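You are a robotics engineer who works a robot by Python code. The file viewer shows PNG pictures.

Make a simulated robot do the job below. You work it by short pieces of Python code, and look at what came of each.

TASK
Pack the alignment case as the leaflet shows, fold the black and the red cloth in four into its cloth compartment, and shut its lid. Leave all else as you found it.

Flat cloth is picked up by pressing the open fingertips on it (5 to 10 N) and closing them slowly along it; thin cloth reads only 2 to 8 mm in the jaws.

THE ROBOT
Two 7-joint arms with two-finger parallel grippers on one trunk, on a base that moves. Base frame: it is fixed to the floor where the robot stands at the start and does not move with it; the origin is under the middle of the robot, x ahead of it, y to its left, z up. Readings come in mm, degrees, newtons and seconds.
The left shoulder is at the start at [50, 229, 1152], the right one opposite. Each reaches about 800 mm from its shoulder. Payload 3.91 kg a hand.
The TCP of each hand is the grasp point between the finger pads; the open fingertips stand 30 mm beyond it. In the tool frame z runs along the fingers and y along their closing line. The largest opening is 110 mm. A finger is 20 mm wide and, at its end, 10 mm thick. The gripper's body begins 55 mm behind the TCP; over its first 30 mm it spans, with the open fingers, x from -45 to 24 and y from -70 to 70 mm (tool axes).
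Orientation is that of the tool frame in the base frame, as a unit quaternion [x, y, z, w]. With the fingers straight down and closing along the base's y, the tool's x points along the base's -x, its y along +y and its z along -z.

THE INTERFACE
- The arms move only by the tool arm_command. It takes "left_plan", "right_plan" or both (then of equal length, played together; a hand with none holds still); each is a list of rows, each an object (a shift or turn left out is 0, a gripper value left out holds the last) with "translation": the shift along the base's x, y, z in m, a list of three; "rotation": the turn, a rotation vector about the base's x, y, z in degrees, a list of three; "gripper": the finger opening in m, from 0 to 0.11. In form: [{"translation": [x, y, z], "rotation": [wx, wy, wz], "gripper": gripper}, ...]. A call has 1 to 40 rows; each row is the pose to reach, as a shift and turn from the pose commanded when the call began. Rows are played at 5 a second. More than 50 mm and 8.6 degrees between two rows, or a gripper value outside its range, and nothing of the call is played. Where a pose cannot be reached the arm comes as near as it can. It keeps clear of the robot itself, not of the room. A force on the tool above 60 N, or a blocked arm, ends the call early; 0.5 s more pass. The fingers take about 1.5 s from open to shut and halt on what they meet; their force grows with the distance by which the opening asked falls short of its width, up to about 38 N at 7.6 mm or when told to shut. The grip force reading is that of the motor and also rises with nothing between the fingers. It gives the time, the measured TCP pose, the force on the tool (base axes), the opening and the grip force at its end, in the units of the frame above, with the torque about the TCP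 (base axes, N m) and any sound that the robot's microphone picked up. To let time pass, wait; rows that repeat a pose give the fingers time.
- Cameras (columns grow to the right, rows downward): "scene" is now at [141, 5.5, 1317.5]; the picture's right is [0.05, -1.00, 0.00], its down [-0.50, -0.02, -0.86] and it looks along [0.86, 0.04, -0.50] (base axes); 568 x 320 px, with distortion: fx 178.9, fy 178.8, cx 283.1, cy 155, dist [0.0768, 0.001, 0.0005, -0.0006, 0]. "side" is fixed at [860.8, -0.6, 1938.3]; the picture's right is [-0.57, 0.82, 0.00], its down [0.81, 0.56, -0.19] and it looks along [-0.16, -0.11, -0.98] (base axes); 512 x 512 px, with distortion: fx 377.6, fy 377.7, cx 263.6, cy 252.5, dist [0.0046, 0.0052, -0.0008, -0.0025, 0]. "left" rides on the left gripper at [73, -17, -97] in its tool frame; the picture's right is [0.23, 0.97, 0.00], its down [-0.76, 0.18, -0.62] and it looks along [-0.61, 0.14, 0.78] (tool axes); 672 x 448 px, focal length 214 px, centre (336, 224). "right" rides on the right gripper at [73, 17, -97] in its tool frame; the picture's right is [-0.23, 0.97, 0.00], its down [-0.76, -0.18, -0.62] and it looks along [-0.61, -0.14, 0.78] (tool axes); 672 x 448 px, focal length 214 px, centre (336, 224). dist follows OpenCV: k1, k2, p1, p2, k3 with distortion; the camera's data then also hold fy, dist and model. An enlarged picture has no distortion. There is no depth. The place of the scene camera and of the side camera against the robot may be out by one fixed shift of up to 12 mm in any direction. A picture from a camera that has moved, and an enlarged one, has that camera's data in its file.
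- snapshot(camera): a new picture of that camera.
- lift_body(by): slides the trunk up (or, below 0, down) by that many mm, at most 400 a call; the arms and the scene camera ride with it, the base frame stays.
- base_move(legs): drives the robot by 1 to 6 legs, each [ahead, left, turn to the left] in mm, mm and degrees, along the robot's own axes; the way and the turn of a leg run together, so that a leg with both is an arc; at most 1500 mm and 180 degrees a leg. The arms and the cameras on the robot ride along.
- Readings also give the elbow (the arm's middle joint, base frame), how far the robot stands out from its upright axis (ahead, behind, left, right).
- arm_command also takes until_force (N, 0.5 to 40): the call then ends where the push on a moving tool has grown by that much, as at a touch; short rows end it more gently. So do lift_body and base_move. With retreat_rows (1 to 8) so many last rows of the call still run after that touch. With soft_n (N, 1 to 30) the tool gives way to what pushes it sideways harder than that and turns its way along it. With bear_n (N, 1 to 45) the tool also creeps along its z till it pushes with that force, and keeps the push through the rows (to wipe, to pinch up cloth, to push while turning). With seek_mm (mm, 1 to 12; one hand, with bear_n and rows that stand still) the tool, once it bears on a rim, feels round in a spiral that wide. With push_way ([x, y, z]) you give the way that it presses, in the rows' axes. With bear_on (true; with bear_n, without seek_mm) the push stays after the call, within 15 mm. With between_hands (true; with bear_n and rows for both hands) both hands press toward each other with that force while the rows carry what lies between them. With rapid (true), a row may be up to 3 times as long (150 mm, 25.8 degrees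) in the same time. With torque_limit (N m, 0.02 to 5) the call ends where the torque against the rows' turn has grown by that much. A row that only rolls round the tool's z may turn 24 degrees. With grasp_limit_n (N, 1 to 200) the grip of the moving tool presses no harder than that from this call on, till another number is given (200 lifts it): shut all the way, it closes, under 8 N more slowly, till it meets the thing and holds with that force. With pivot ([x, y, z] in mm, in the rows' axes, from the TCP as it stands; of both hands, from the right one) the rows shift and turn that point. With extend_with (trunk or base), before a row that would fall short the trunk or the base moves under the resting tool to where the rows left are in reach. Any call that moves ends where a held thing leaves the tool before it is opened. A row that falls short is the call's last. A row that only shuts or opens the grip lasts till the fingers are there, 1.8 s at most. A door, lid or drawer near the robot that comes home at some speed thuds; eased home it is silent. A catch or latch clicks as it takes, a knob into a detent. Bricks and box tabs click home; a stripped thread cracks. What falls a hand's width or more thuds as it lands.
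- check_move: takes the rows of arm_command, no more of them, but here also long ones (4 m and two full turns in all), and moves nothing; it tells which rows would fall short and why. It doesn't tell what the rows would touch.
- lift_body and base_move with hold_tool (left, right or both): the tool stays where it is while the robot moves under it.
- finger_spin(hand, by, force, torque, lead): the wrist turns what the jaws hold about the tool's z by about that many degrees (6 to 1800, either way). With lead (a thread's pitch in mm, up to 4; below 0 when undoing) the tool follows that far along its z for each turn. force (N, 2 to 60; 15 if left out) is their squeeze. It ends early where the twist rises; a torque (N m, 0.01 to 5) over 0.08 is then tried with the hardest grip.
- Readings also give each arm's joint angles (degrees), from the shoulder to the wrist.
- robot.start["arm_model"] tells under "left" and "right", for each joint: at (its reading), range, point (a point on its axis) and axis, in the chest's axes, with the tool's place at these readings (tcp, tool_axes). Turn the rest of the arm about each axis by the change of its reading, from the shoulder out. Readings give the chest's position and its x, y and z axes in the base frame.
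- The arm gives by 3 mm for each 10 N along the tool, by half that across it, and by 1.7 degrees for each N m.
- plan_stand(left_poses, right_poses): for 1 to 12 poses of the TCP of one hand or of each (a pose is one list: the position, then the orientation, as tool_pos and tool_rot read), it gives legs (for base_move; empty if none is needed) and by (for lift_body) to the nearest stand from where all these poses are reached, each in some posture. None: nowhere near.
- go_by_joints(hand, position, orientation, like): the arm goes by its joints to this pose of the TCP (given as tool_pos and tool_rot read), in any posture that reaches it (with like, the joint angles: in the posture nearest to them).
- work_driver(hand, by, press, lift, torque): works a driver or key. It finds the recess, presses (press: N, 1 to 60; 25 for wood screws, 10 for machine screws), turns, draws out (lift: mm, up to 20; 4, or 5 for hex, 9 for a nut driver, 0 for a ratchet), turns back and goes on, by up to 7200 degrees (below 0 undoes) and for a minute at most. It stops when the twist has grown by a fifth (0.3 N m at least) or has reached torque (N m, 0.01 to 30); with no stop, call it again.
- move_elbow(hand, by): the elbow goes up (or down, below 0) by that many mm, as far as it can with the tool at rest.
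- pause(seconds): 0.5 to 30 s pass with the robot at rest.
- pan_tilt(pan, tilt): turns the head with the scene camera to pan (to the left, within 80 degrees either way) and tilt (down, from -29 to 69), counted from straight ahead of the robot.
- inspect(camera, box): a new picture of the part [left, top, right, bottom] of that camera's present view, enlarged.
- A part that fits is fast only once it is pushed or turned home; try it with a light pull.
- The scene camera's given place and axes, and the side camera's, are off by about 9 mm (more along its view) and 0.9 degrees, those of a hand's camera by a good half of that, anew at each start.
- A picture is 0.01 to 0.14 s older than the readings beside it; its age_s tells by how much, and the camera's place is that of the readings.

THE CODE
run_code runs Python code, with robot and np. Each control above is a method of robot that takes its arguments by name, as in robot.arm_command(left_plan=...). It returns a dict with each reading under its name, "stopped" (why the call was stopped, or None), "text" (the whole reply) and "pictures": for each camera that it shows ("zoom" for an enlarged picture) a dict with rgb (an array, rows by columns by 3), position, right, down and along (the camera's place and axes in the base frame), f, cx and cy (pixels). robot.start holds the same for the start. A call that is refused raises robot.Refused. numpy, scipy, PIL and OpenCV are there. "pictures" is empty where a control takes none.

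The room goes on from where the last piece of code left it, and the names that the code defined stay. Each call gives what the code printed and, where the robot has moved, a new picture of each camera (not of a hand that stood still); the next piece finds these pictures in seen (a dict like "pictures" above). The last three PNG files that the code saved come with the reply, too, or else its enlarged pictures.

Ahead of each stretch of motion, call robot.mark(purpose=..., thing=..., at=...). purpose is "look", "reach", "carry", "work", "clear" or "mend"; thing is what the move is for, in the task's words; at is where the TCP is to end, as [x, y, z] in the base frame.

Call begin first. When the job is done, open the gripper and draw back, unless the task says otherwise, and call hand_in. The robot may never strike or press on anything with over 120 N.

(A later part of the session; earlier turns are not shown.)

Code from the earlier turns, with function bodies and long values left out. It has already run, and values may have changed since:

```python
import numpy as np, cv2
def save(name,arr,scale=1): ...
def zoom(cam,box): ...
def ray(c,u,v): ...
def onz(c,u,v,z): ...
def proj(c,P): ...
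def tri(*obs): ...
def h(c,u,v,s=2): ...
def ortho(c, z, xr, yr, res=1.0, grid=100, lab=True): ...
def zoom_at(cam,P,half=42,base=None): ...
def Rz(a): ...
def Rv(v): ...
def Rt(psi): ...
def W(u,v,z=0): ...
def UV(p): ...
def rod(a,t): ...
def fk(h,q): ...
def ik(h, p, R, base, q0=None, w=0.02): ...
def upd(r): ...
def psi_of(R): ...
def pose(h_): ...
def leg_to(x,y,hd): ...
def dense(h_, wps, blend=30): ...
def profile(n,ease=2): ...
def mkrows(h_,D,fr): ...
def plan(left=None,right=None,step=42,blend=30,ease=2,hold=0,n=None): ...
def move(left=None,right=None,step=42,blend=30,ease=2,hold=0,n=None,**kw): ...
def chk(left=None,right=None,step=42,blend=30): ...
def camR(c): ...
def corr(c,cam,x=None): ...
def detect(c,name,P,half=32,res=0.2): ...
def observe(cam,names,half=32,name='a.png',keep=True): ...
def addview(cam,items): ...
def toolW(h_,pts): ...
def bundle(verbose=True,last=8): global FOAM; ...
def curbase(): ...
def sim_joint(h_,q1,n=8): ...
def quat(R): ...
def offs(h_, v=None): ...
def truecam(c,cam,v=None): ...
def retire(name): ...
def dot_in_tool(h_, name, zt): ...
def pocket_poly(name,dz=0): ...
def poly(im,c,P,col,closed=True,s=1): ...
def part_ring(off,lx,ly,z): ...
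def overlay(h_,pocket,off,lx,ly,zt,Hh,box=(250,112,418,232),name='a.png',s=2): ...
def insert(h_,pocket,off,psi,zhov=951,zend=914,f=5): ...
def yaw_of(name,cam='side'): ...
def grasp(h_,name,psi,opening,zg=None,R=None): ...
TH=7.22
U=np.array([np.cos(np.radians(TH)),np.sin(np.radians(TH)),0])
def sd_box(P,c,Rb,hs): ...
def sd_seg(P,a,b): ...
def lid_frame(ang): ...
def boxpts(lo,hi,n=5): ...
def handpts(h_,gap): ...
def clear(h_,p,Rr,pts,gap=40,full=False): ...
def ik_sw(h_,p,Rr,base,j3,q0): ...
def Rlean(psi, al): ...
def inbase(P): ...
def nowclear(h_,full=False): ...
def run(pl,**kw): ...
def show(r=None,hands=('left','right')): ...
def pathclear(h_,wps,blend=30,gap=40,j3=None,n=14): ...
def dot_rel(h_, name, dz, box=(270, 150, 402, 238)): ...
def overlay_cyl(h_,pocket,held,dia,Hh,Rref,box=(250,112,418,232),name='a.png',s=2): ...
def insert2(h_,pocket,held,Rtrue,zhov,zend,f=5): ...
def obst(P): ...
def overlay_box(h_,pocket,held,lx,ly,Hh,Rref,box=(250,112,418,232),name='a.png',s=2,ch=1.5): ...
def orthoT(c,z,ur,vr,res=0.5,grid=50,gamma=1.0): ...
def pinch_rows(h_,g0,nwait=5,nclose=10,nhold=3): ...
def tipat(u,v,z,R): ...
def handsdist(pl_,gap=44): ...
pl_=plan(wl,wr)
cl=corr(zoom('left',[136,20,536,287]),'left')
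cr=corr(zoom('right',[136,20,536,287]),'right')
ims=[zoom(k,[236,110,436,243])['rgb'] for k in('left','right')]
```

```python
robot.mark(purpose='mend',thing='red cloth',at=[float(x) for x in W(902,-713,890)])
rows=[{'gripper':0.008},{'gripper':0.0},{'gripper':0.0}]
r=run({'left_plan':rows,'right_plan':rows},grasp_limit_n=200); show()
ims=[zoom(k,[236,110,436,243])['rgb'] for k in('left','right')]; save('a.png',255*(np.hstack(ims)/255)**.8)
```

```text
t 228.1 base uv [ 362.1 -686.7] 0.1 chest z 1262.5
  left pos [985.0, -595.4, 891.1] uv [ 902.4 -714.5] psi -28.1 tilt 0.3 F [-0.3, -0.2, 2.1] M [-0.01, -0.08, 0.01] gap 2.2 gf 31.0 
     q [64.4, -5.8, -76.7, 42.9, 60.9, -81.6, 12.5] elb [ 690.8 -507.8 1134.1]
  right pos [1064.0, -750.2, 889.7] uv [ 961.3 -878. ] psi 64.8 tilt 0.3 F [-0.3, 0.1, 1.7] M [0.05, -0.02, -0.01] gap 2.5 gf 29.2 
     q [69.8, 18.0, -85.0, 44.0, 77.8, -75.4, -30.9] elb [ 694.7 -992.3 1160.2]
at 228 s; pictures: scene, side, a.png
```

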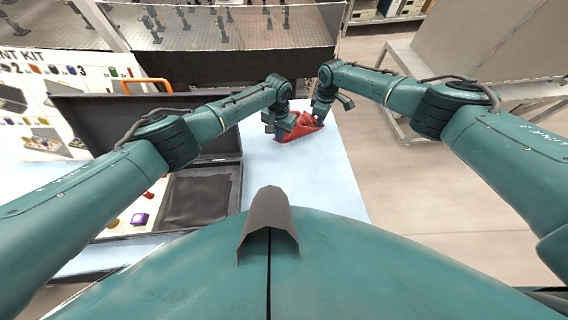

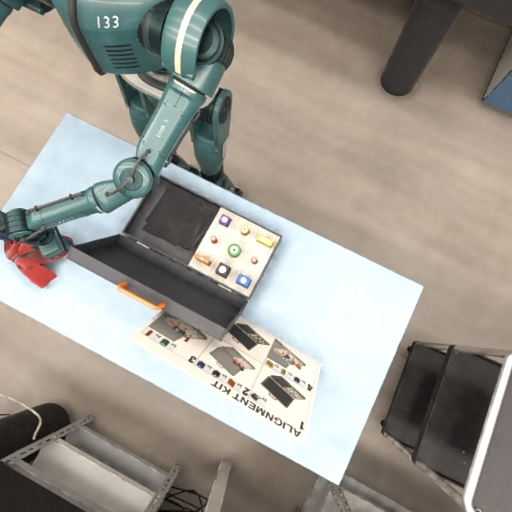

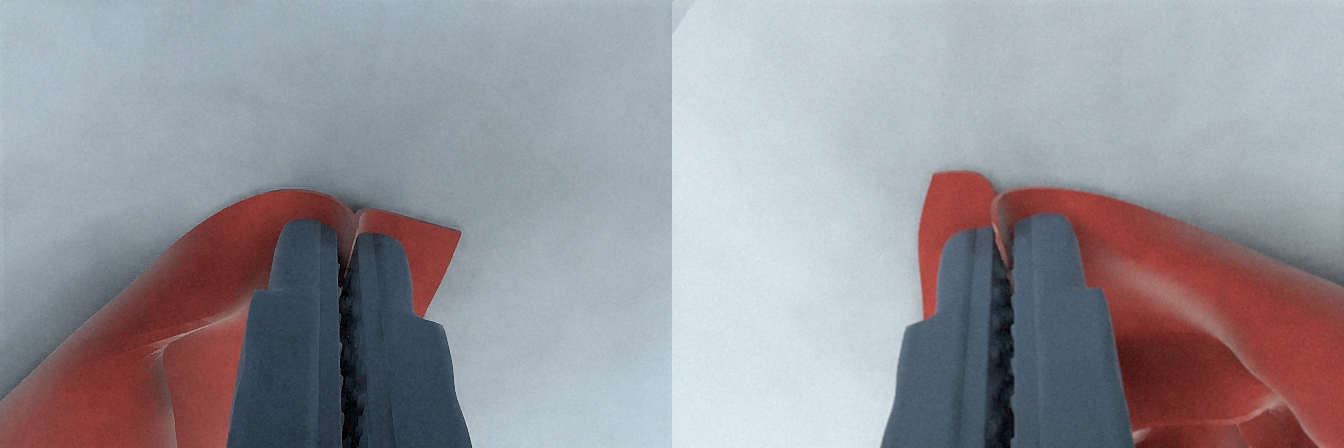

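```python
robot.mark(purpose='work',thing='red cloth',at=[float(x) for x in W(900,-677,1205)])
wl=[(W(903,-700,1000),TH-22),(W(900,-680,1205),TH)]; wr=[(W(940,-882,1000),TH+36),(W(900,-874,1205),TH)]
pl_=plan(wl,wr,step=24,blend=40); print(robot.check_move(**pl_)['text'],handsdist(pl_,4)); pathclear('left',wl,30,4,n=6)
run(pl_); show()
save('a.png',zoom('scene',[215,20,395,200])['rgb'],2)
```

```text
every row is in reach 40.78336873150201
    [ 902.4 -714.5  891.1] 0 [ 64.  -6. -77.  43.  61. -82.  12.] {'finger-table': 3, 'fore-lid': 44, 'body-lid': 65}
    [ 902.7 -706.2  953.4] 0 [ 70.  -1. -77.  53.  66. -88.  24.] {'body-lid': 48, 'fore-lid': 57, 'finger-table': 65}
    [ 902.7 -698.5 1016.2] 0 [ 76.   2. -77.  59.  72. -94.  35.] {'body-lid': 39, 'flange-lid': 82, 'fore-lid': 94}
    [ 901.8 -692.3 1079.1] 0 [ 83.   4. -77.  62.  78. -98.  43.] {'body-lid': 66, 'finger-lid': 89, 'flange-lid': 124}
    [ 900.9 -686.1 1142.1] 0 [  91.    4.  -77.   61.   84. -102.   50.] {'finger-lid': 91, 'body-lid': 123, 'flange-lid': 179}
    [ 900. -680. 1205.] 0 [  98.    4.  -77.   58.   90. -106.   55.] {'finger-lid': 126, 'body-lid': 184, 'flange-lid': 238}
t 231.8 base uv [ 362.1 -686.7] 0.1 chest z 1262.3
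  left pos [977.8, -559.3, 1200.8] uv [ 899.8 -677.8] psi 7.3 tilt 0.3 F [-0.5, 0.0, -0.2] M [-0.02, -0.06, -0.03] gap 2.2 gf 31.3 
     q [98.2, 4.8, -77.4, 59.2, 90.5, -105.4, 55.4] elb [ 719.  -450.8 1309.9]
  right pos [1001.7, -754.9, 1200.4] uv [ 898.9 -874.8] psi 7.6 tilt 0.3 F [-0.2, -0.5, -0.2] M [0.07, -0.02, 0.03] gap 2.5 gf 29.1 
     q [99.7, 32.2, -81.6, 75.9, 94.9, -105.4, 44.5] elb [  680.7 -1064.   1311. ]
at 233 s; pictures: scene, right, left, side, a.png
```

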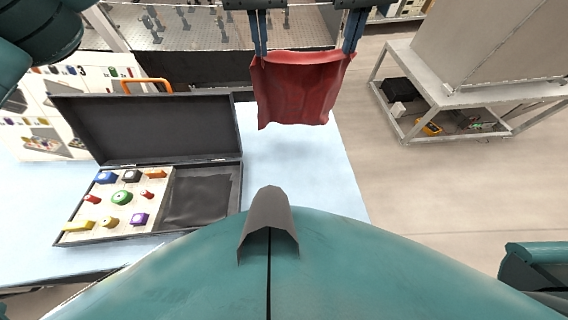

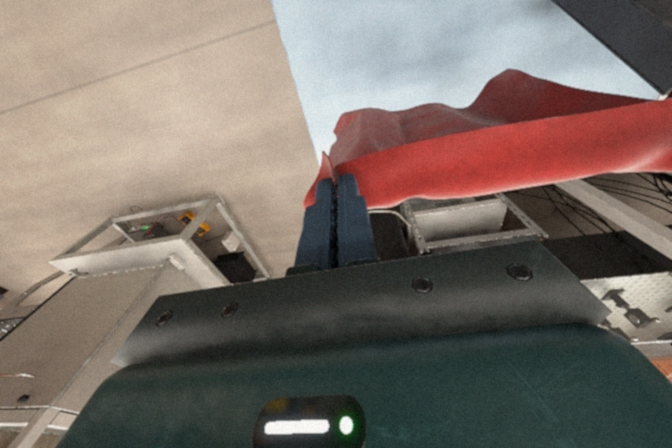

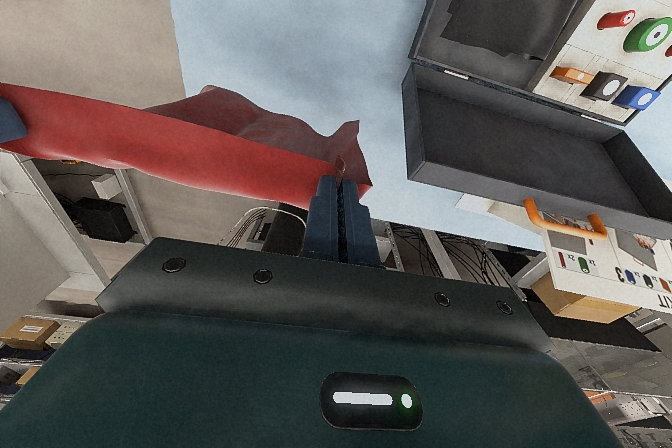

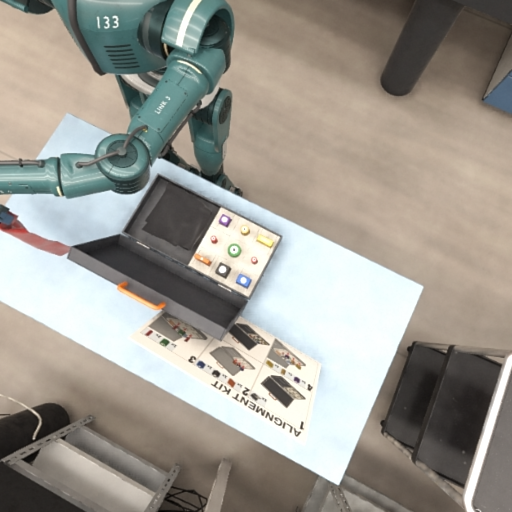

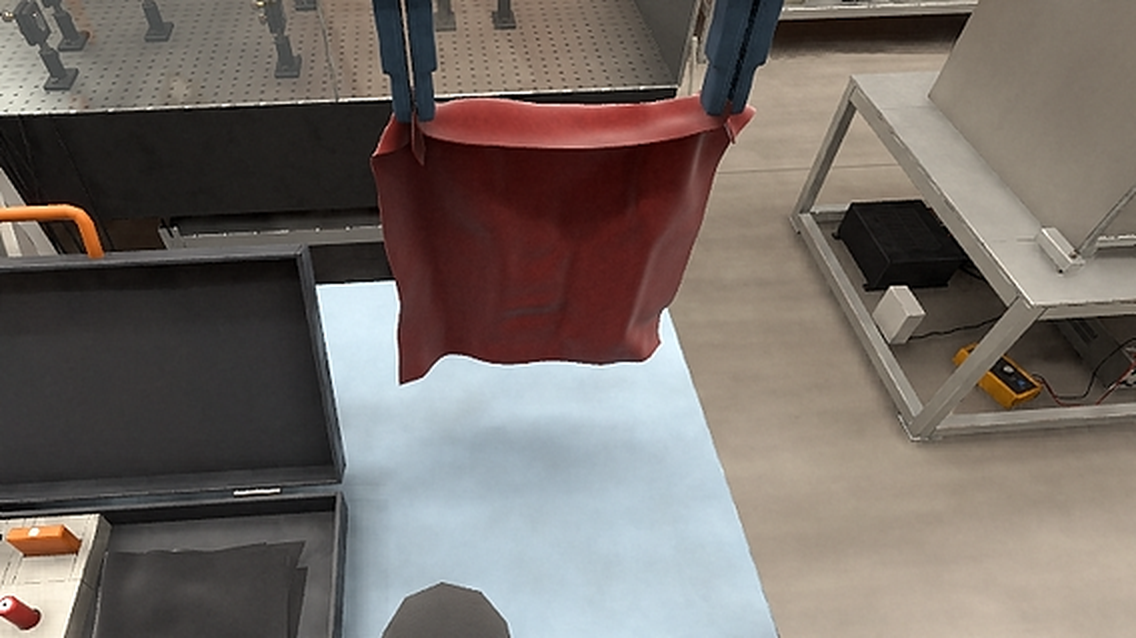

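```python
show()
a=robot.snapshot(camera='scene'); b=robot.snapshot(camera='side')
save('a.png',a['pictures']['scene']['rgb'],2); save('b.png',b['pictures']['side']['rgb'],2)
```

```text
t 231.8 base uv [ 362.1 -686.7] 0.1 chest z 1262.3
  left pos [977.8, -559.3, 1200.8] uv [ 899.8 -677.8] psi 7.3 tilt 0.3 F [-0.5, 0.0, -0.2] M [-0.02, -0.06, -0.03] gap 2.2 gf 31.3 
     q [98.2, 4.8, -77.4, 59.2, 90.5, -105.4, 55.4] elb [ 719.  -450.8 1309.9]
  right pos [1001.7, -754.9, 1200.4] uv [ 898.9 -874.8] psi 7.6 tilt 0.3 F [-0.2, -0.5, -0.2] M [0.07, -0.02, 0.03] gap 2.5 gf 29.1 
     q [99.7, 32.2, -81.6, 75.9, 94.9, -105.4, 44.5] elb [  680.7 -1064.   1311. ]
at 235 s; pictures: a.png, b.png
```

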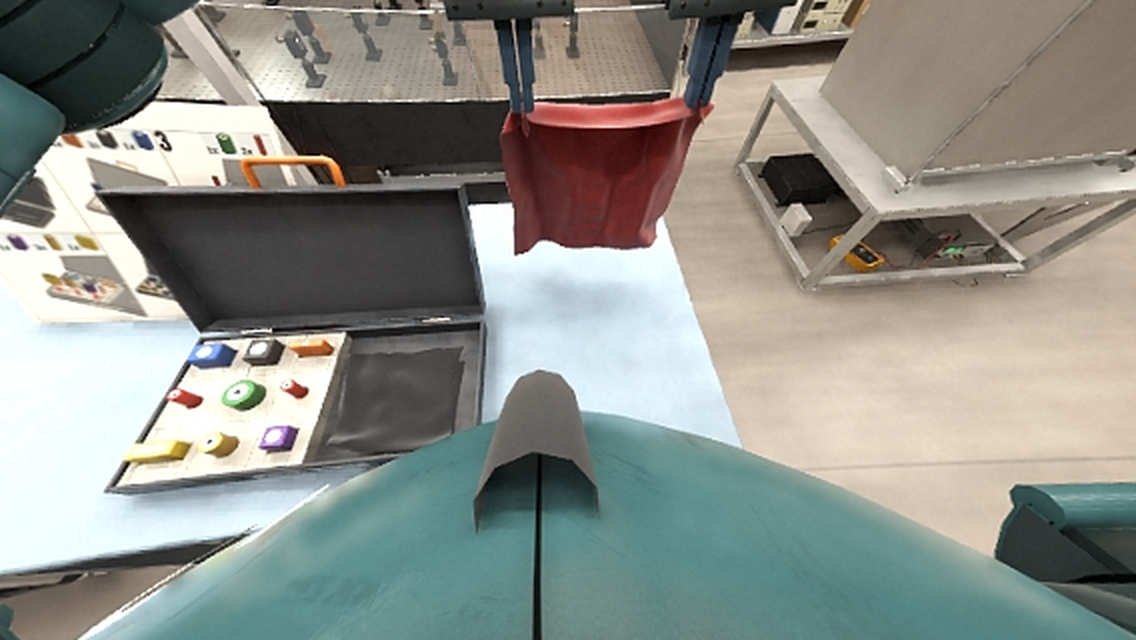

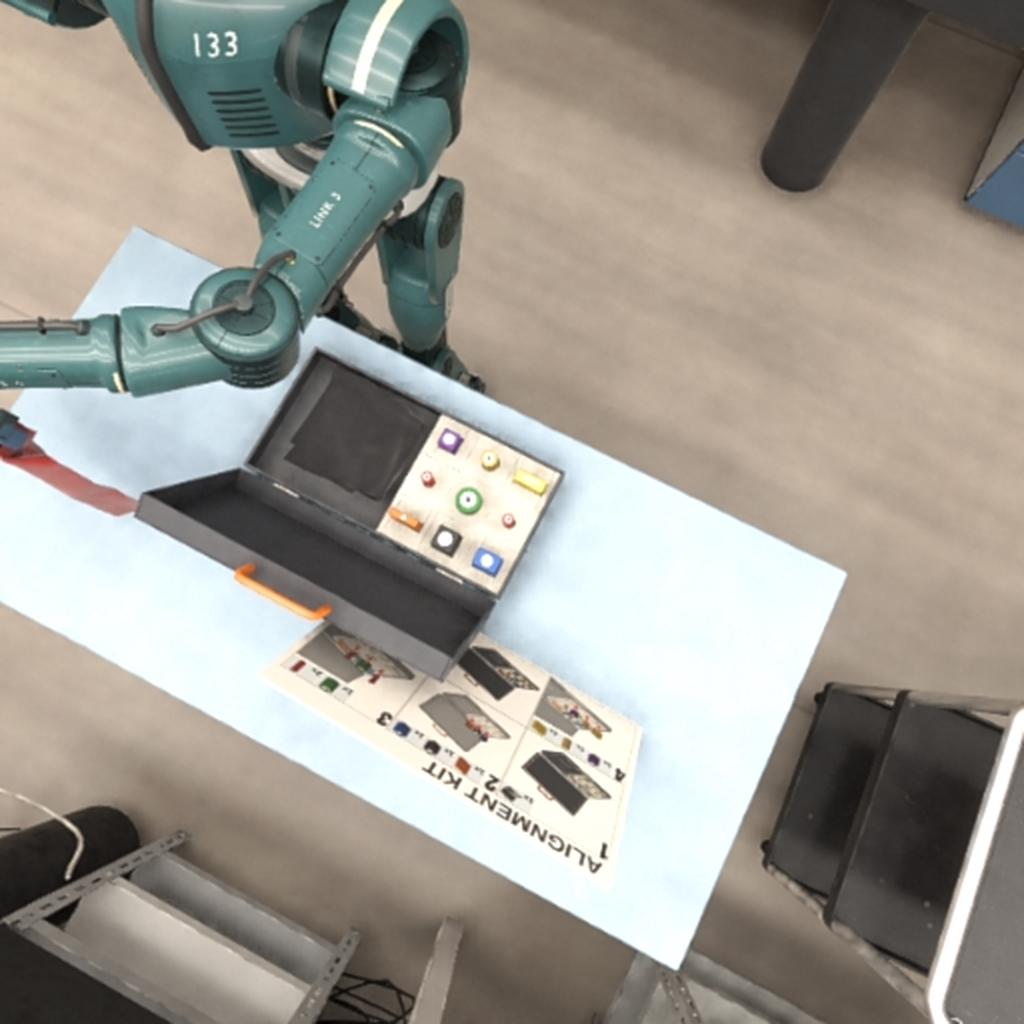

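```python
a=robot.snapshot(camera='left'); b=robot.snapshot(camera='right')
save('a.png',a['pictures']['left']['rgb'],1.5); save('b.png',b['pictures']['right']['rgb'],1.5)
vl,vr=-676,-877
path=[(935,1190),(880,1148),(645,908),(625,896)]
L=[(W(u,vl,z),TH,None) for u,z in path]; R=[(W(u,vr,z),TH,None) for u,z in path]
chk(L,R,step=25)
pathclear('left',L,gap=0,n=8); pathclear('right',R,gap=0,n=8)
```

```text
21 rows: every row is in reach
    [ 899.8 -677.8 1200.8] 0 [  98.    5.  -77.   59.   90. -105.   55.] {'finger-lid': 122, 'body-lid': 180, 'flange-lid': 233}
    [ 911.6 -676.  1172.1] 0 [  95.    4.  -77.   57.   87. -104.   53.] {'finger-lid': 101, 'body-lid': 151, 'flange-lid': 205}
    [ 861.3 -676.  1128.9] 0 [  89.   11.  -77.   77.   86. -102.   65.] {'finger-lid': 83, 'body-lid': 109, 'flange-lid': 165}
    [ 814.9 -676.  1081.5] 0 [  81.   15.  -77.   90.   82. -100.   74.] {'body-lid': 84, 'finger-lid': 93, 'flange-lid': 133}
    [ 768.4 -676.  1034.1] 0 [  73.   17.  -77.  101.   75. -100.   81.] {'body-lid': 99, 'finger-lid': 107, 'flange-lid': 126}
    [ 722.  -676.   986.6] 0 [  62.   17.  -77.  108.   66. -101.   86.] {'finger-table': 99, 'body-lid': 120, 'finger-lid': 123}
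    [ 675.5 -676.   939.2] 0 [  50.   18.  -77.  114.   54. -103.   87.] {'finger-table': 51, 'body-table': 136, 'body-lid': 139}
    [ 625. -676.  896.] 0 [  37.   17.  -77.  117.   41. -105.   87.] {'finger-table': 8, 'body-table': 93, 'fore-table': 119}
    [ 898.9 -874.8 1200.4] 0 [ 100.   32.  -82.   76.   95. -105.   45.] {'body-lid': 283, 'finger-lid': 291, 'finger-table': 312}
    [ 912.1 -877.  1172.5] 0 [  96.   32.  -82.   74.   92. -103.   43.] {'body-lid': 268, 'finger-table': 284, 'finger-lid': 286}
    [ 861.7 -877.  1129.3] 0 [ 91.  40. -82.  91.  91. -99.  52.] {'finger-table': 241, 'body-lid': 247, 'finger-lid': 280}
    [ 815.2 -877.  1081.8] 0 [ 85.  46. -82. 105.  88. -95.  59.] {'finger-table': 194, 'body-lid': 236, 'body-table': 279}
    [ 768.7 -877.  1034.3] 0 [ 77.  50. -82. 115.  82. -92.  65.] {'finger-table': 146, 'body-table': 231, 'body-lid': 242}
    [ 722.1 -877.   986.8] 0 [ 67.  53. -82. 124.  73. -89.  70.] {'finger-table': 99, 'body-table': 184, 'cam-table': 217}
    [ 675.6 -877.   939.3] 0 [ 56.  55. -82. 129.  62. -87.  73.] {'finger-table': 51, 'body-table': 136, 'cam-table': 169}
    [ 625. -877.  896.] 0 [ 43.  57. -82. 133.  50. -85.  77.] {'finger-table': 8, 'body-table': 93, 'cam-table': 126}
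at 235 s; pictures: scene, side, a.png, b.png
```

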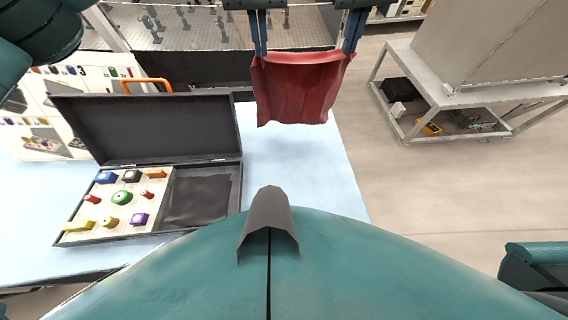

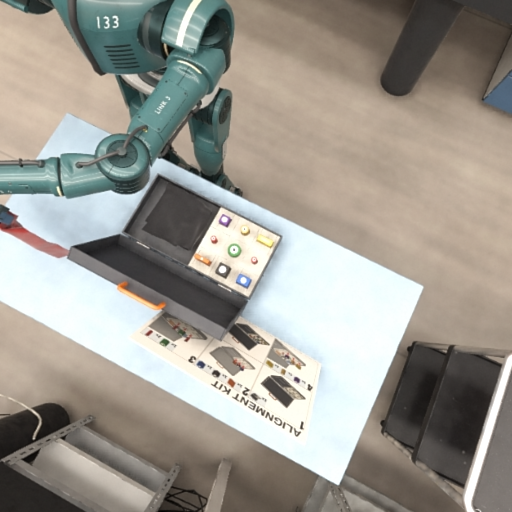

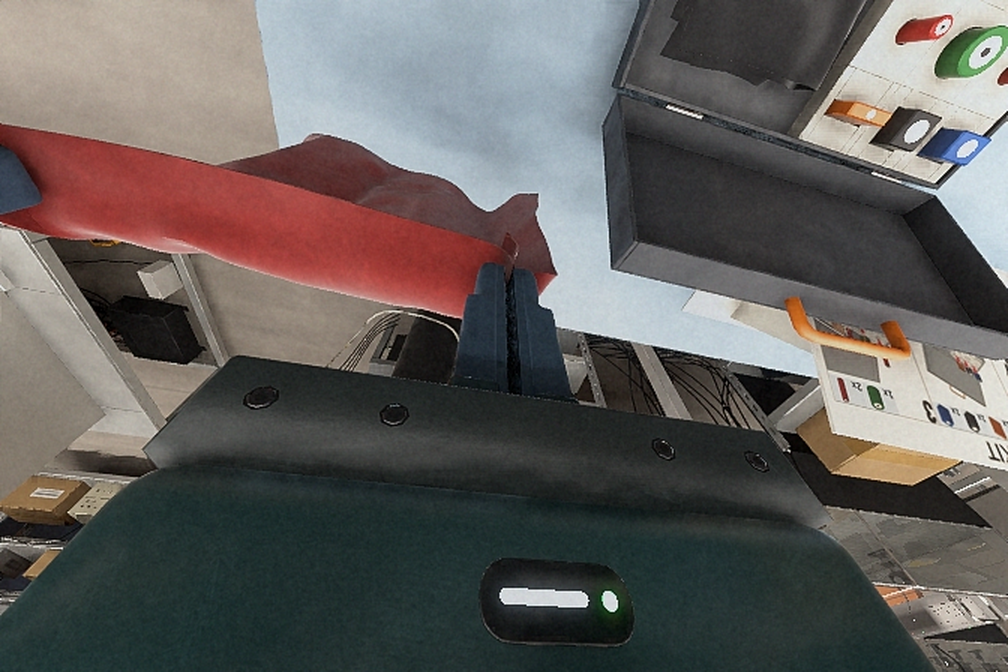

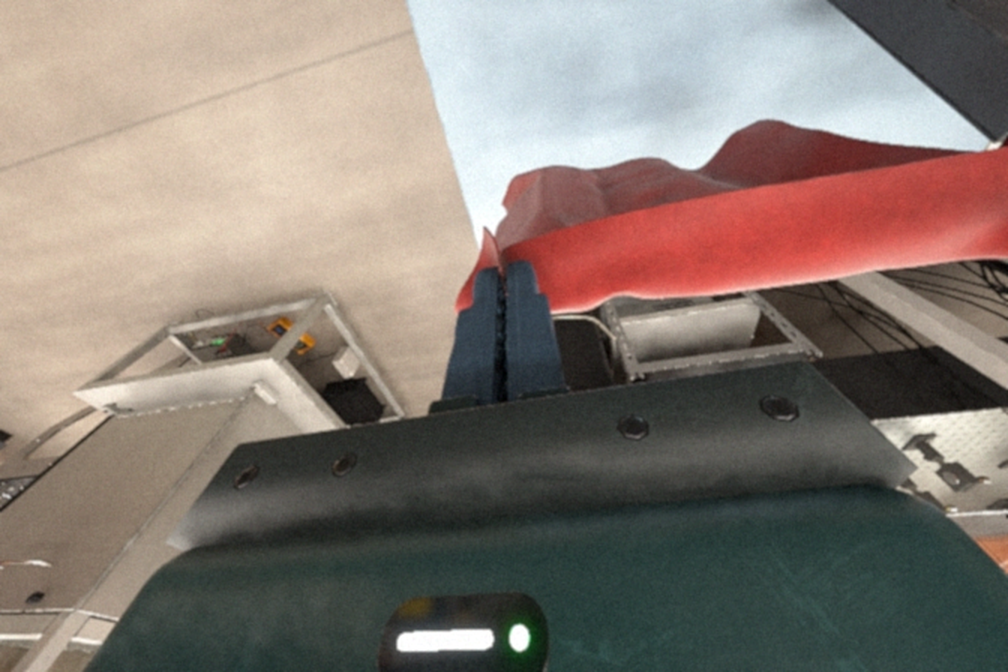

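```python
vl,vr=-675.5,-877
path=[(928,1186),(865,1146),(645,910),(622,897)]
L=[(W(u,vl,z),TH,None) for u,z in path]; R=[(W(u,vr,z),TH,None) for u,z in path]
robot.mark(purpose='work',thing='red cloth: lay it flat on the table',at=W(622,vl,897).tolist())
r=move(L,R,step=22,blend=25)
show()
z=zoom('side',[0,100,190,290]); c=corr(z,'side')
save('o.png',orthoT(c,860,(540,1000),(-960,-560),0.5,50))
```

```text
t 240.4 base uv [ 362.1 -686.7] 0.1 chest z 1262.7
  left pos [701.5, -592.2, 896.7] uv [ 621.5 -675.7] psi 7.5 tilt 0.3 F [-0.6, 0.0, 0.0] M [-0.01, -0.06, -0.02] gap 2.2 gf 31.9 
     q [63.5, 17.6, -102.6, 117.9, 57.7, -84.6, 104.8] elb [ 680.5 -382.5 1124. ]
  right pos [727.1, -792.2, 897.1] uv [ 621.8 -877.3] psi 7.0 tilt 0.4 F [-0.3, -0.3, -0.1] M [0.05, -0.04, 0.03] gap 2.5 gf 29.3 
     q [61.5, 56.1, -102.6, 133.9, 52.2, -77.0, 84.5] elb [  576.7 -1161.8  1169.1]
at 240 s; pictures: scene, right, left, side, o.png
```

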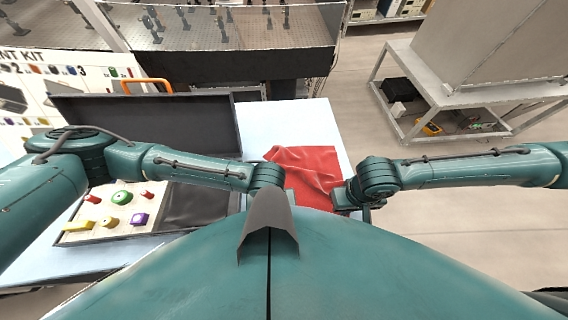

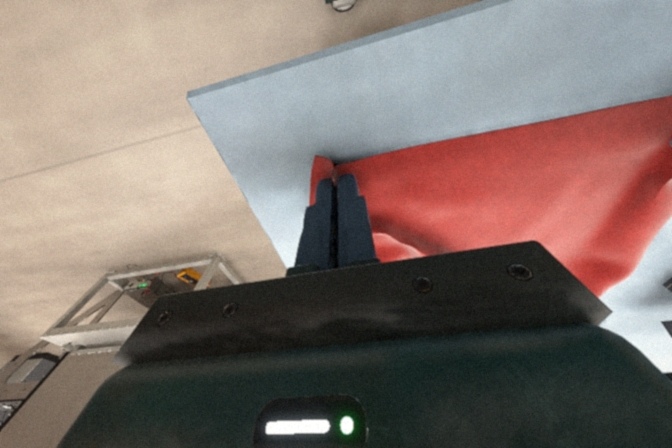

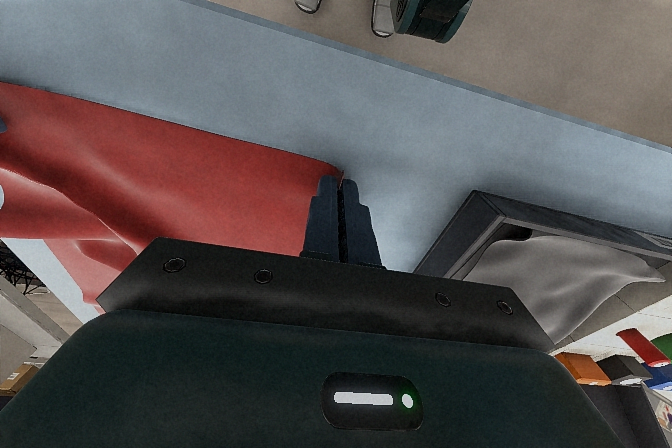

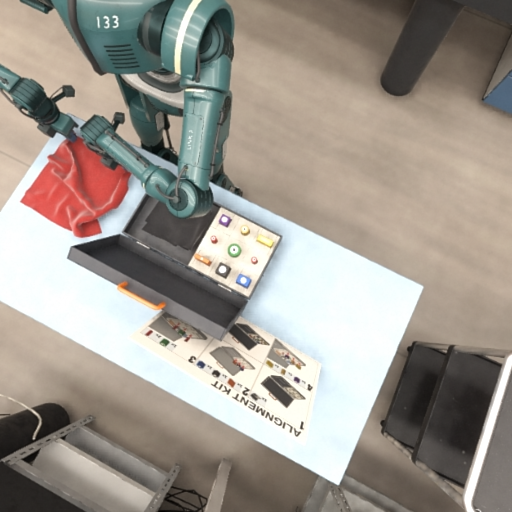

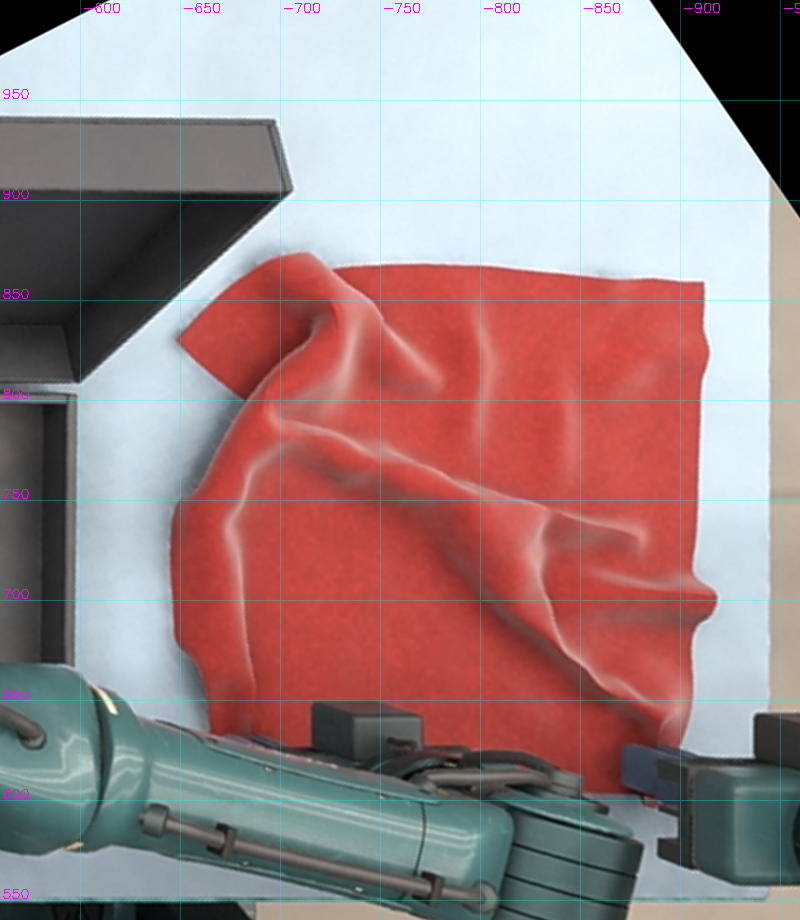

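```python
up=[(740,1075,8),(930,1200,28),(1035,1200,42)]
L=[(W(u,vl,z),Rlean(TH,al),None) for u,z,al in up]; R=[(W(u,vr,z),Rlean(TH,al),None) for u,z,al in up]
chk(L,R,step=30)
dn=[(985,1140,38),(735,930,10),(690,901,4),(636,896,0)]
L2=[(W(u,vl,z),Rlean(TH,al),None) for u,z,al in up+dn]; R2=[(W(u,vr,z),Rlean(TH,al),None) for u,z,al in up+dn]
chk(L2,R2,step=40)
pathclear('left',L2,gap=0,n=16,j3=-90); pathclear('right',R2,gap=0,n=16,j3=-90)
```

```text
21 rows: every row is in reach
29 rows: every row is in reach
    [ 621.5 -675.7  896.7] 0 [ 50.  19. -90. 118.  50. -96.  97.] {'finger-table': 9, 'body-table': 93, 'cam-table': 126}
    [ 660.4 -675.6  955.2] 0 [ 64.  19. -90. 119.  61. -95.  99.] {'finger-table': 67, 'body-table': 151, 'body-lid': 160}
    [ 699.3 -675.6 1013.7] 0 [ 77.  19. -90. 117.  72. -92.  98.] {'finger-table': 125, 'finger-lid': 147, 'body-lid': 153}
    [ 739.8 -675.5 1070.5] 0 [ 89.  19. -90. 112.  81. -90.  93.] {'finger-lid': 136, 'body-lid': 145, 'flange-lid': 179}
    [ 797.  -675.5 1112.5] 0 [ 96.  18. -90. 105.  82. -89.  86.] {'finger-lid': 108, 'body-lid': 130, 'flange-lid': 181}
    [ 855.7 -675.5 1151.1] 0 [100.  17. -90.  95.  80. -88.  78.] {'finger-lid': 93, 'body-lid': 139, 'flange-lid': 193}
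    [ 914.5 -675.5 1189.1] 0 [103.  14. -90.  84.  78. -85.  70.] {'finger-lid': 114, 'body-lid': 154, 'cam-lid': 201}
    [ 981.5 -675.5 1200. ] 0 [101.  10. -90.  72.  69. -79.  63.] {'finger-lid': 147, 'body-lid': 160, 'cam-lid': 172}
    [1021.5 -675.5 1185.2] 0 [ 98.   8. -90.  65.  61. -73.  62.] {'cam-lid': 143, 'body-lid': 153, 'finger-lid': 163}
    [ 976.8 -675.5 1133.9] 0 [ 93.  12. -90.  77.  58. -76.  69.] {'body-lid': 93, 'finger-lid': 107, 'cam-lid': 124}
    [ 923.4 -675.5 1088.3] 0 [ 88.  15. -90.  88.  58. -81.  75.] {'body-lid': 54, 'finger-lid': 77, 'flange-lid': 111}
    [ 869.6 -675.5 1043.1] 0 [ 83.  17. -90.  96.  58. -84.  80.] {'body-lid': 42, 'finger-lid': 77, 'flange-lid': 100}
    [ 814.8 -675.5  997.1] 0 [ 76.  18. -90. 102.  57. -87.  85.] {'body-lid': 62, 'finger-lid': 77, 'flange-lid': 106}
    [ 761.1 -675.5  951.9] 0 [ 68.  19. -90. 107.  55. -89.  88.] {'finger-table': 62, 'body-lid': 85, 'finger-lid': 87}
    [ 704.4 -675.5  910.8] 0 [ 59.  19. -90. 109.  53. -90.  90.] {'finger-table': 22, 'body-table': 105, 'body-lid': 111}
    [ 636.  -675.5  896. ] 0 [ 52.  19. -90. 116.  52. -94.  95.] {'finger-table': 8, 'body-table': 93, 'cam-table': 126}
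    [ 621.8 -877.3  897.1] 0 [ 50.  57. -90. 134.  50. -82.  80.] {'finger-table': 9, 'body-table': 94, 'cam-table': 127}
    [ 660.6 -877.2  955.6] 0 [ 64.  57. -90. 135.  62. -84.  80.] {'finger-table': 67, 'body-table': 151, 'cam-table': 181}
    [ 699.5 -877.1 1014. ] 0 [ 78.  57. -90. 133.  73. -86.  77.] {'finger-table': 125, 'body-table': 208, 'cam-table': 234}
    [ 740.1 -877.  1070.8] 0 [ 89.  55. -90. 128.  82. -87.  73.] {'finger-table': 182, 'body-table': 264, 'body-lid': 266}
    [ 797.3 -877.  1112.7] 0 [ 96.  52. -90. 119.  82. -87.  68.] {'finger-table': 223, 'body-lid': 256, 'finger-lid': 288}
    [ 855.9 -877.  1151.3] 0 [100.  48. -90. 109.  81. -85.  62.] {'body-lid': 261, 'finger-table': 262, 'finger-lid': 283}
    [ 914.8 -877.  1189.2] 0 [103.  43. -90.  98.  79. -82.  56.] {'body-lid': 269, 'finger-lid': 290, 'finger-table': 300}
    [ 981.7 -877.  1200. ] 0 [101.  38. -90.  87.  72. -75.  51.] {'body-lid': 273, 'cam-lid': 297, 'finger-lid': 305}
    [1021.4 -877.  1185.1] 0 [ 98.  35. -90.  81.  65. -67.  51.] {'body-lid': 269, 'cam-lid': 281, 'finger-table': 298}
    [ 976.7 -877.  1133.7] 0 [ 93.  40. -90.  92.  62. -70.  57.] {'body-lid': 240, 'finger-table': 246, 'cam-lid': 272}
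    [ 923.3 -877.  1088.2] 0 [ 88.  45. -90. 102.  62. -73.  62.] {'finger-table': 199, 'body-lid': 227, 'cam-table': 255}
    [ 869.5 -877.  1043. ] 0 [ 83.  48. -90. 110.  61. -76.  66.] {'finger-table': 154, 'cam-table': 223, 'body-table': 225}
    [ 814.8 -877.   997. ] 0 [ 76.  51. -90. 117.  59. -77.  70.] {'finger-table': 107, 'body-table': 183, 'cam-table': 190}
    [ 761.  -877.   951.9] 0 [ 68.  53. -90. 122.  57. -78.  72.] {'finger-table': 62, 'body-table': 142, 'cam-table': 158}
    [ 704.4 -877.   910.7] 0 [ 59.  54. -90. 124.  55. -79.  74.] {'finger-table': 22, 'body-table': 105, 'cam-table': 130}
    [ 636. -877.  896.] 0 [ 52.  56. -90. 131.  53. -81.  78.] {'finger-table': 8, 'body-table': 93, 'cam-table': 126}
at 240 s; pictures: scene, side
```

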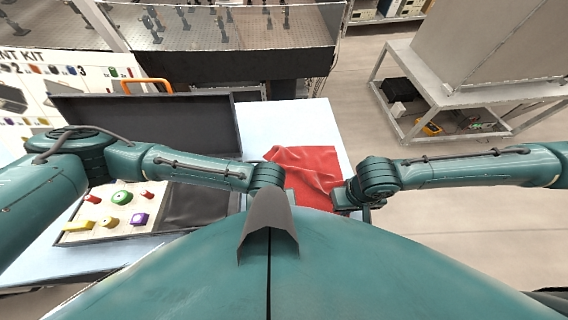

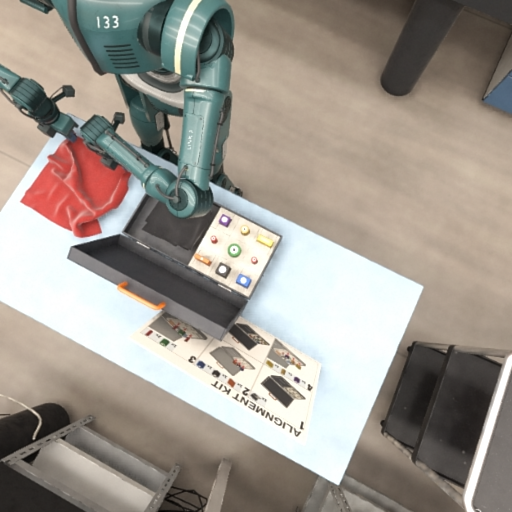

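```python
robot.mark(purpose='mend',thing='red cloth: lift it and lay it out again, flat',at=W(636,vl,896).tolist())
up=[(735,1075,8),(925,1200,28),(1035,1196,42)]
L=[(W(u,vl,z),Rlean(TH,al),None) for u,z,al in up]; R=[(W(u,vr,z),Rlean(TH,al),None) for u,z,al in up]
r=move(L,R,step=28,blend=50,ease=3)
show()
z=zoom('scene',[200,0,380,140]); save('a.png',z['rgb'])
```

```text
t 245.4 base uv [ 362.1 -686.6] 0.1 chest z 1262.5
  left pos [1112.2, -540.2, 1196.3] uv [1035.5 -675.7] psi 6.9 tilt 41.8 F [-0.5, -0.1, 0.2] M [-0.02, -0.01, -0.03] gap 2.2 gf 31.2 
     q [95.6, 5.9, -84.3, 60.3, 57.2, -74.1, 57.0] elb [ 720.7 -445.1 1295. ]
  right pos [1137.7, -740.1, 1196.3] uv [1035.7 -877.2] psi 7.5 tilt 42.1 F [-0.3, -0.5, -0.5] M [0.06, -0.06, 0.08] gap 2.5 gf 28.6 
     q [93.9, 33.1, -82.4, 76.8, 61.5, -69.7, 46.4] elb [  682.2 -1068.   1283.1]
at 247 s; pictures: scene, right, left, side, a.png
```

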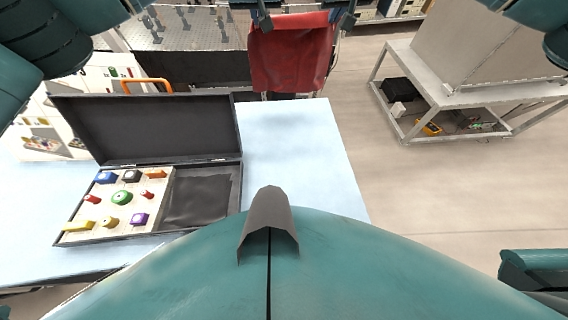

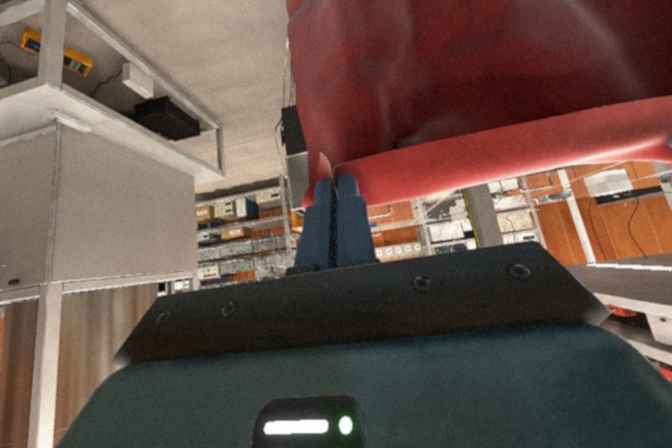

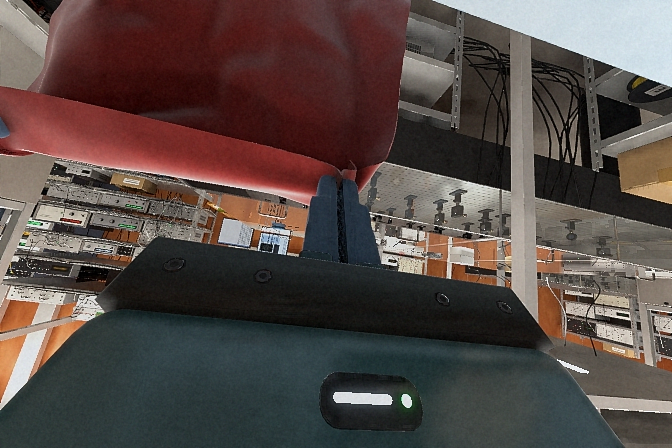

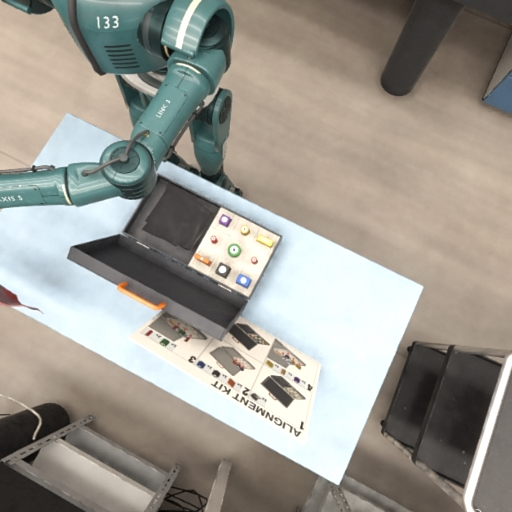

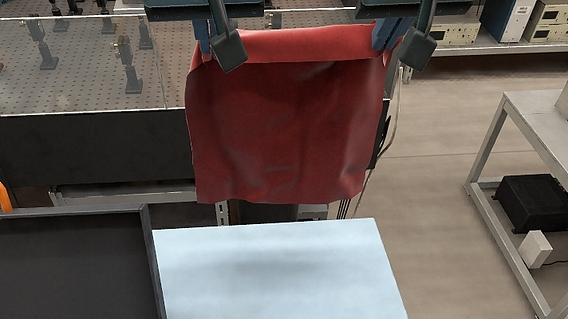

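```python
c=corr(z,'scene')
cs=corr(robot.snapshot(camera='side')['pictures']['side'],'side')
def ray_(c,px,py):
    d=np.array(c['along'])+np.array(c['right'])*(px-c['cx'])/c['f']+np.array(c['down'])*(py-c['cy'])/c['f']; return d/np.linalg.norm(d)
for px,py in [(198,203),(360,200)]:
    d=ray_(c,px,py)
    for u in (1050,1080,1110):
        t=(u-c['position']@U)/(d@U); print(px,py,UV(c['position']+t*d))
for zz in (900,930,960): print(UV(onz(cs,42,312,zz)))
```

```text
198 203 [1050.  -631.3  963. ]
198 203 [1080.  -628.1  940.7]
198 203 [1110.  -625.   918.5]
360 200 [1050.  -888.2  952.4]
360 200 [1080.  -898.5  929.6]
360 200 [1110.  -908.8  906.8]
[1091.1 -653.6  900. ]
[1084.3 -637.6  930. ]
[1077.4 -621.5  960. ]
at 248 s; pictures: none, as the robot has not moved
```

```python
dn=[(1024,1122,40),(960,1072,34),(745,930,10),(692,901,4),(636,896,0)]
L=[(W(u,vl,z_),Rlean(TH,al),None) for u,z_,al in dn]; R=[(W(u,vr,z_),Rlean(TH,al),None) for u,z_,al in dn]
pathclear('left',L,gap=0,n=10,j3=-90)
r=move(L,R,step=20,blend=30,ease=3)
show()
z=zoom('side',[0,100,190,290]); c=corr(z,'side')
save('o.png',orthoT(c,860,(540,1000),(-960,-560),0.5,50))
```

```text
[1035.5 -675.7 1196.3] 0 [ 99.   6. -90.  60.  62. -71.  59.] {'cam-lid': 150, 'body-lid': 169, 'finger-lid': 179}
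    [1025.6 -675.5 1139.1] 0 [ 92.   8. -90.  64.  57. -70.  63.] {'cam-lid': 112, 'body-lid': 114, 'flange-lid': 139}
    [ 990.6 -675.5 1095.9] 0 [ 88.  11. -90.  73.  55. -73.  68.] {'body-lid': 66, 'finger-lid': 100, 'cam-lid': 102}
    [ 943.  -675.5 1060.9] 0 [ 85.  14. -90.  83.  54. -77.  73.] {'body-lid': 27, 'finger-lid': 77, 'flange-lid': 83}
    [ 893.8 -675.5 1028.2] 0 [ 81.  16. -90.  91.  55. -81.  78.] {'body-lid': 23, 'finger-lid': 76, 'flange-lid': 78}
    [ 845.  -675.5  996. ] 0 [ 76.  17. -90.  97.  56. -84.  82.] {'body-lid': 39, 'finger-lid': 76, 'flange-lid': 87}
    [ 795.7 -675.5  963.5] 0 [ 71.  18. -90. 102.  55. -87.  85.] {'body-lid': 62, 'finger-table': 74, 'finger-lid': 78}
    [ 746.  -675.5  931.4] 0 [ 64.  19. -90. 106.  54. -89.  88.] {'finger-table': 42, 'body-lid': 87, 'finger-lid': 91}
    [ 693.9 -675.5  904.6] 0 [ 58.  19. -90. 110.  54. -90.  90.] {'finger-table': 16, 'body-table': 100, 'body-lid': 116}
    [ 636.  -675.5  896. ] 0 [ 52.  19. -90. 116.  52. -94.  95.] {'finger-table': 8, 'body-table': 93, 'cam-table': 126}
t 254.0 base uv [ 362.1 -686.7] 0.1 chest z 1262.8
  left pos [716.1, -590.5, 895.6] uv [ 636.2 -675.8] psi 7.3 tilt 0.3 F [-0.4, 0.1, -0.2] M [-0.02, -0.04, -0.02] gap 2.2 gf 31.1 
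     q [61.7, 18.0, -99.6, 115.4, 57.7, -86.3, 100.9] elb [ 675.7 -379.9 1117.1]
  right pos [741.1, -790.2, 895.9] uv [ 635.9 -877.1] psi 7.1 tilt 0.3 F [-0.6, -0.5, 0.1] M [0.07, -0.08, 0.03] gap 2.5 gf 29.4 
     q [61.8, 55.8, -101.1, 131.3, 54.7, -75.9, 81.6] elb [  577.8 -1160.9  1169. ]
at 254 s; pictures: scene, right, left, side, o.png
```

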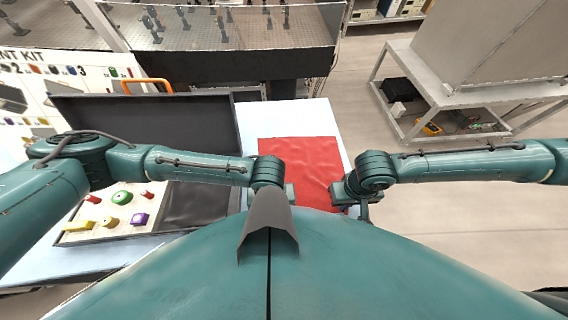

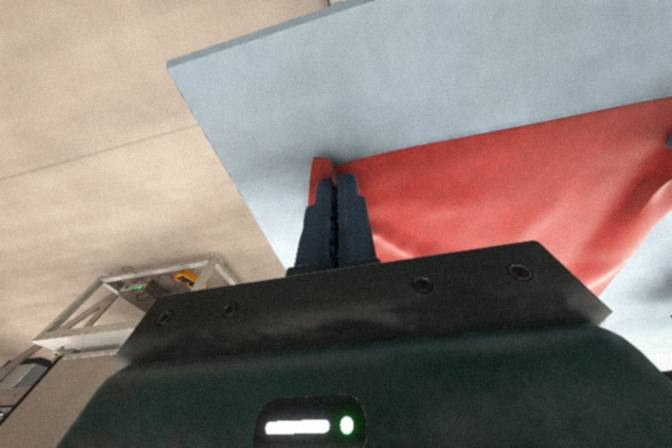

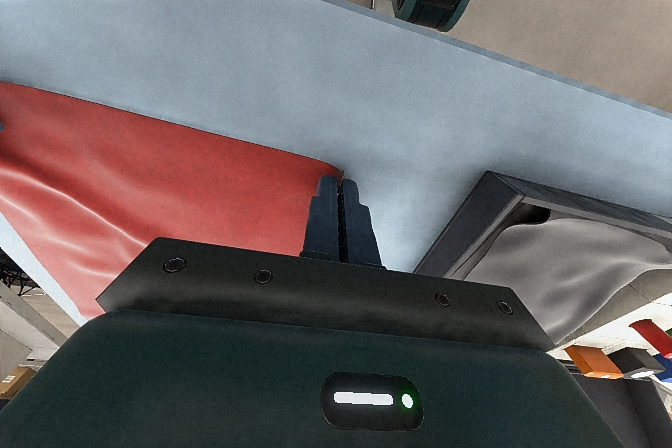

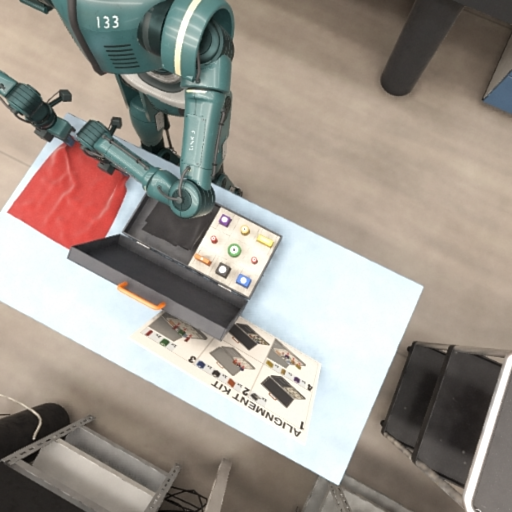

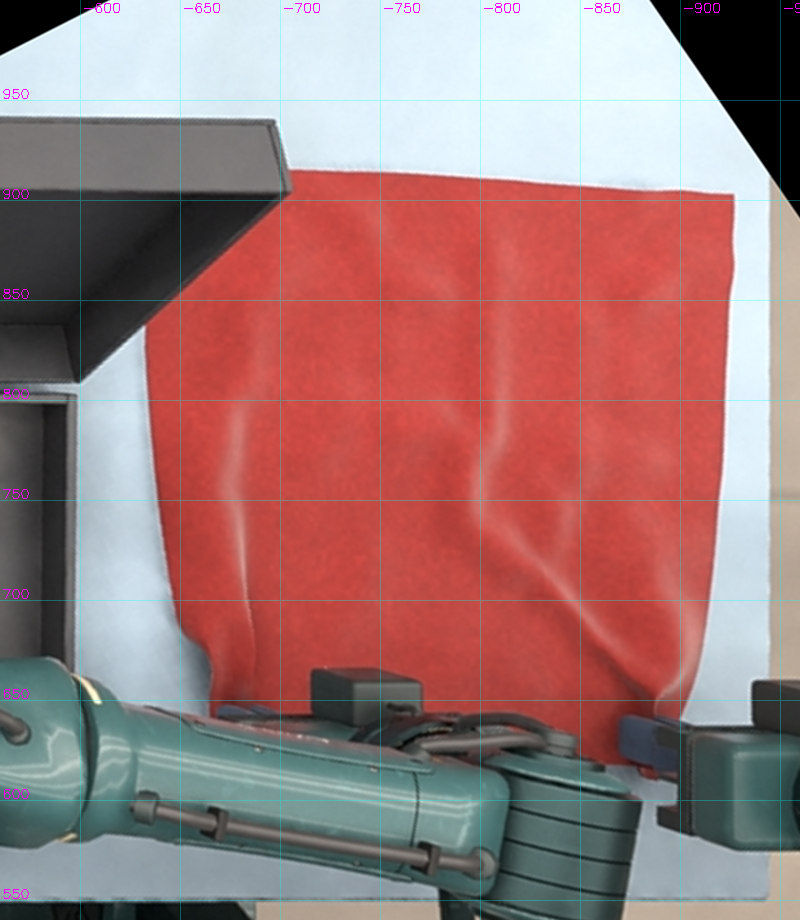

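```python
a=zoom('left',[270,120,420,220]); b=zoom('right',[260,120,410,220]); c_=zoom('side',[90,130,150,190])
save('a.png',a['rgb']); save('b.png',b['rgb']); save('c.png',c_['rgb'])
```

```text
at 254 s; pictures: a.png, b.png, c.png
```

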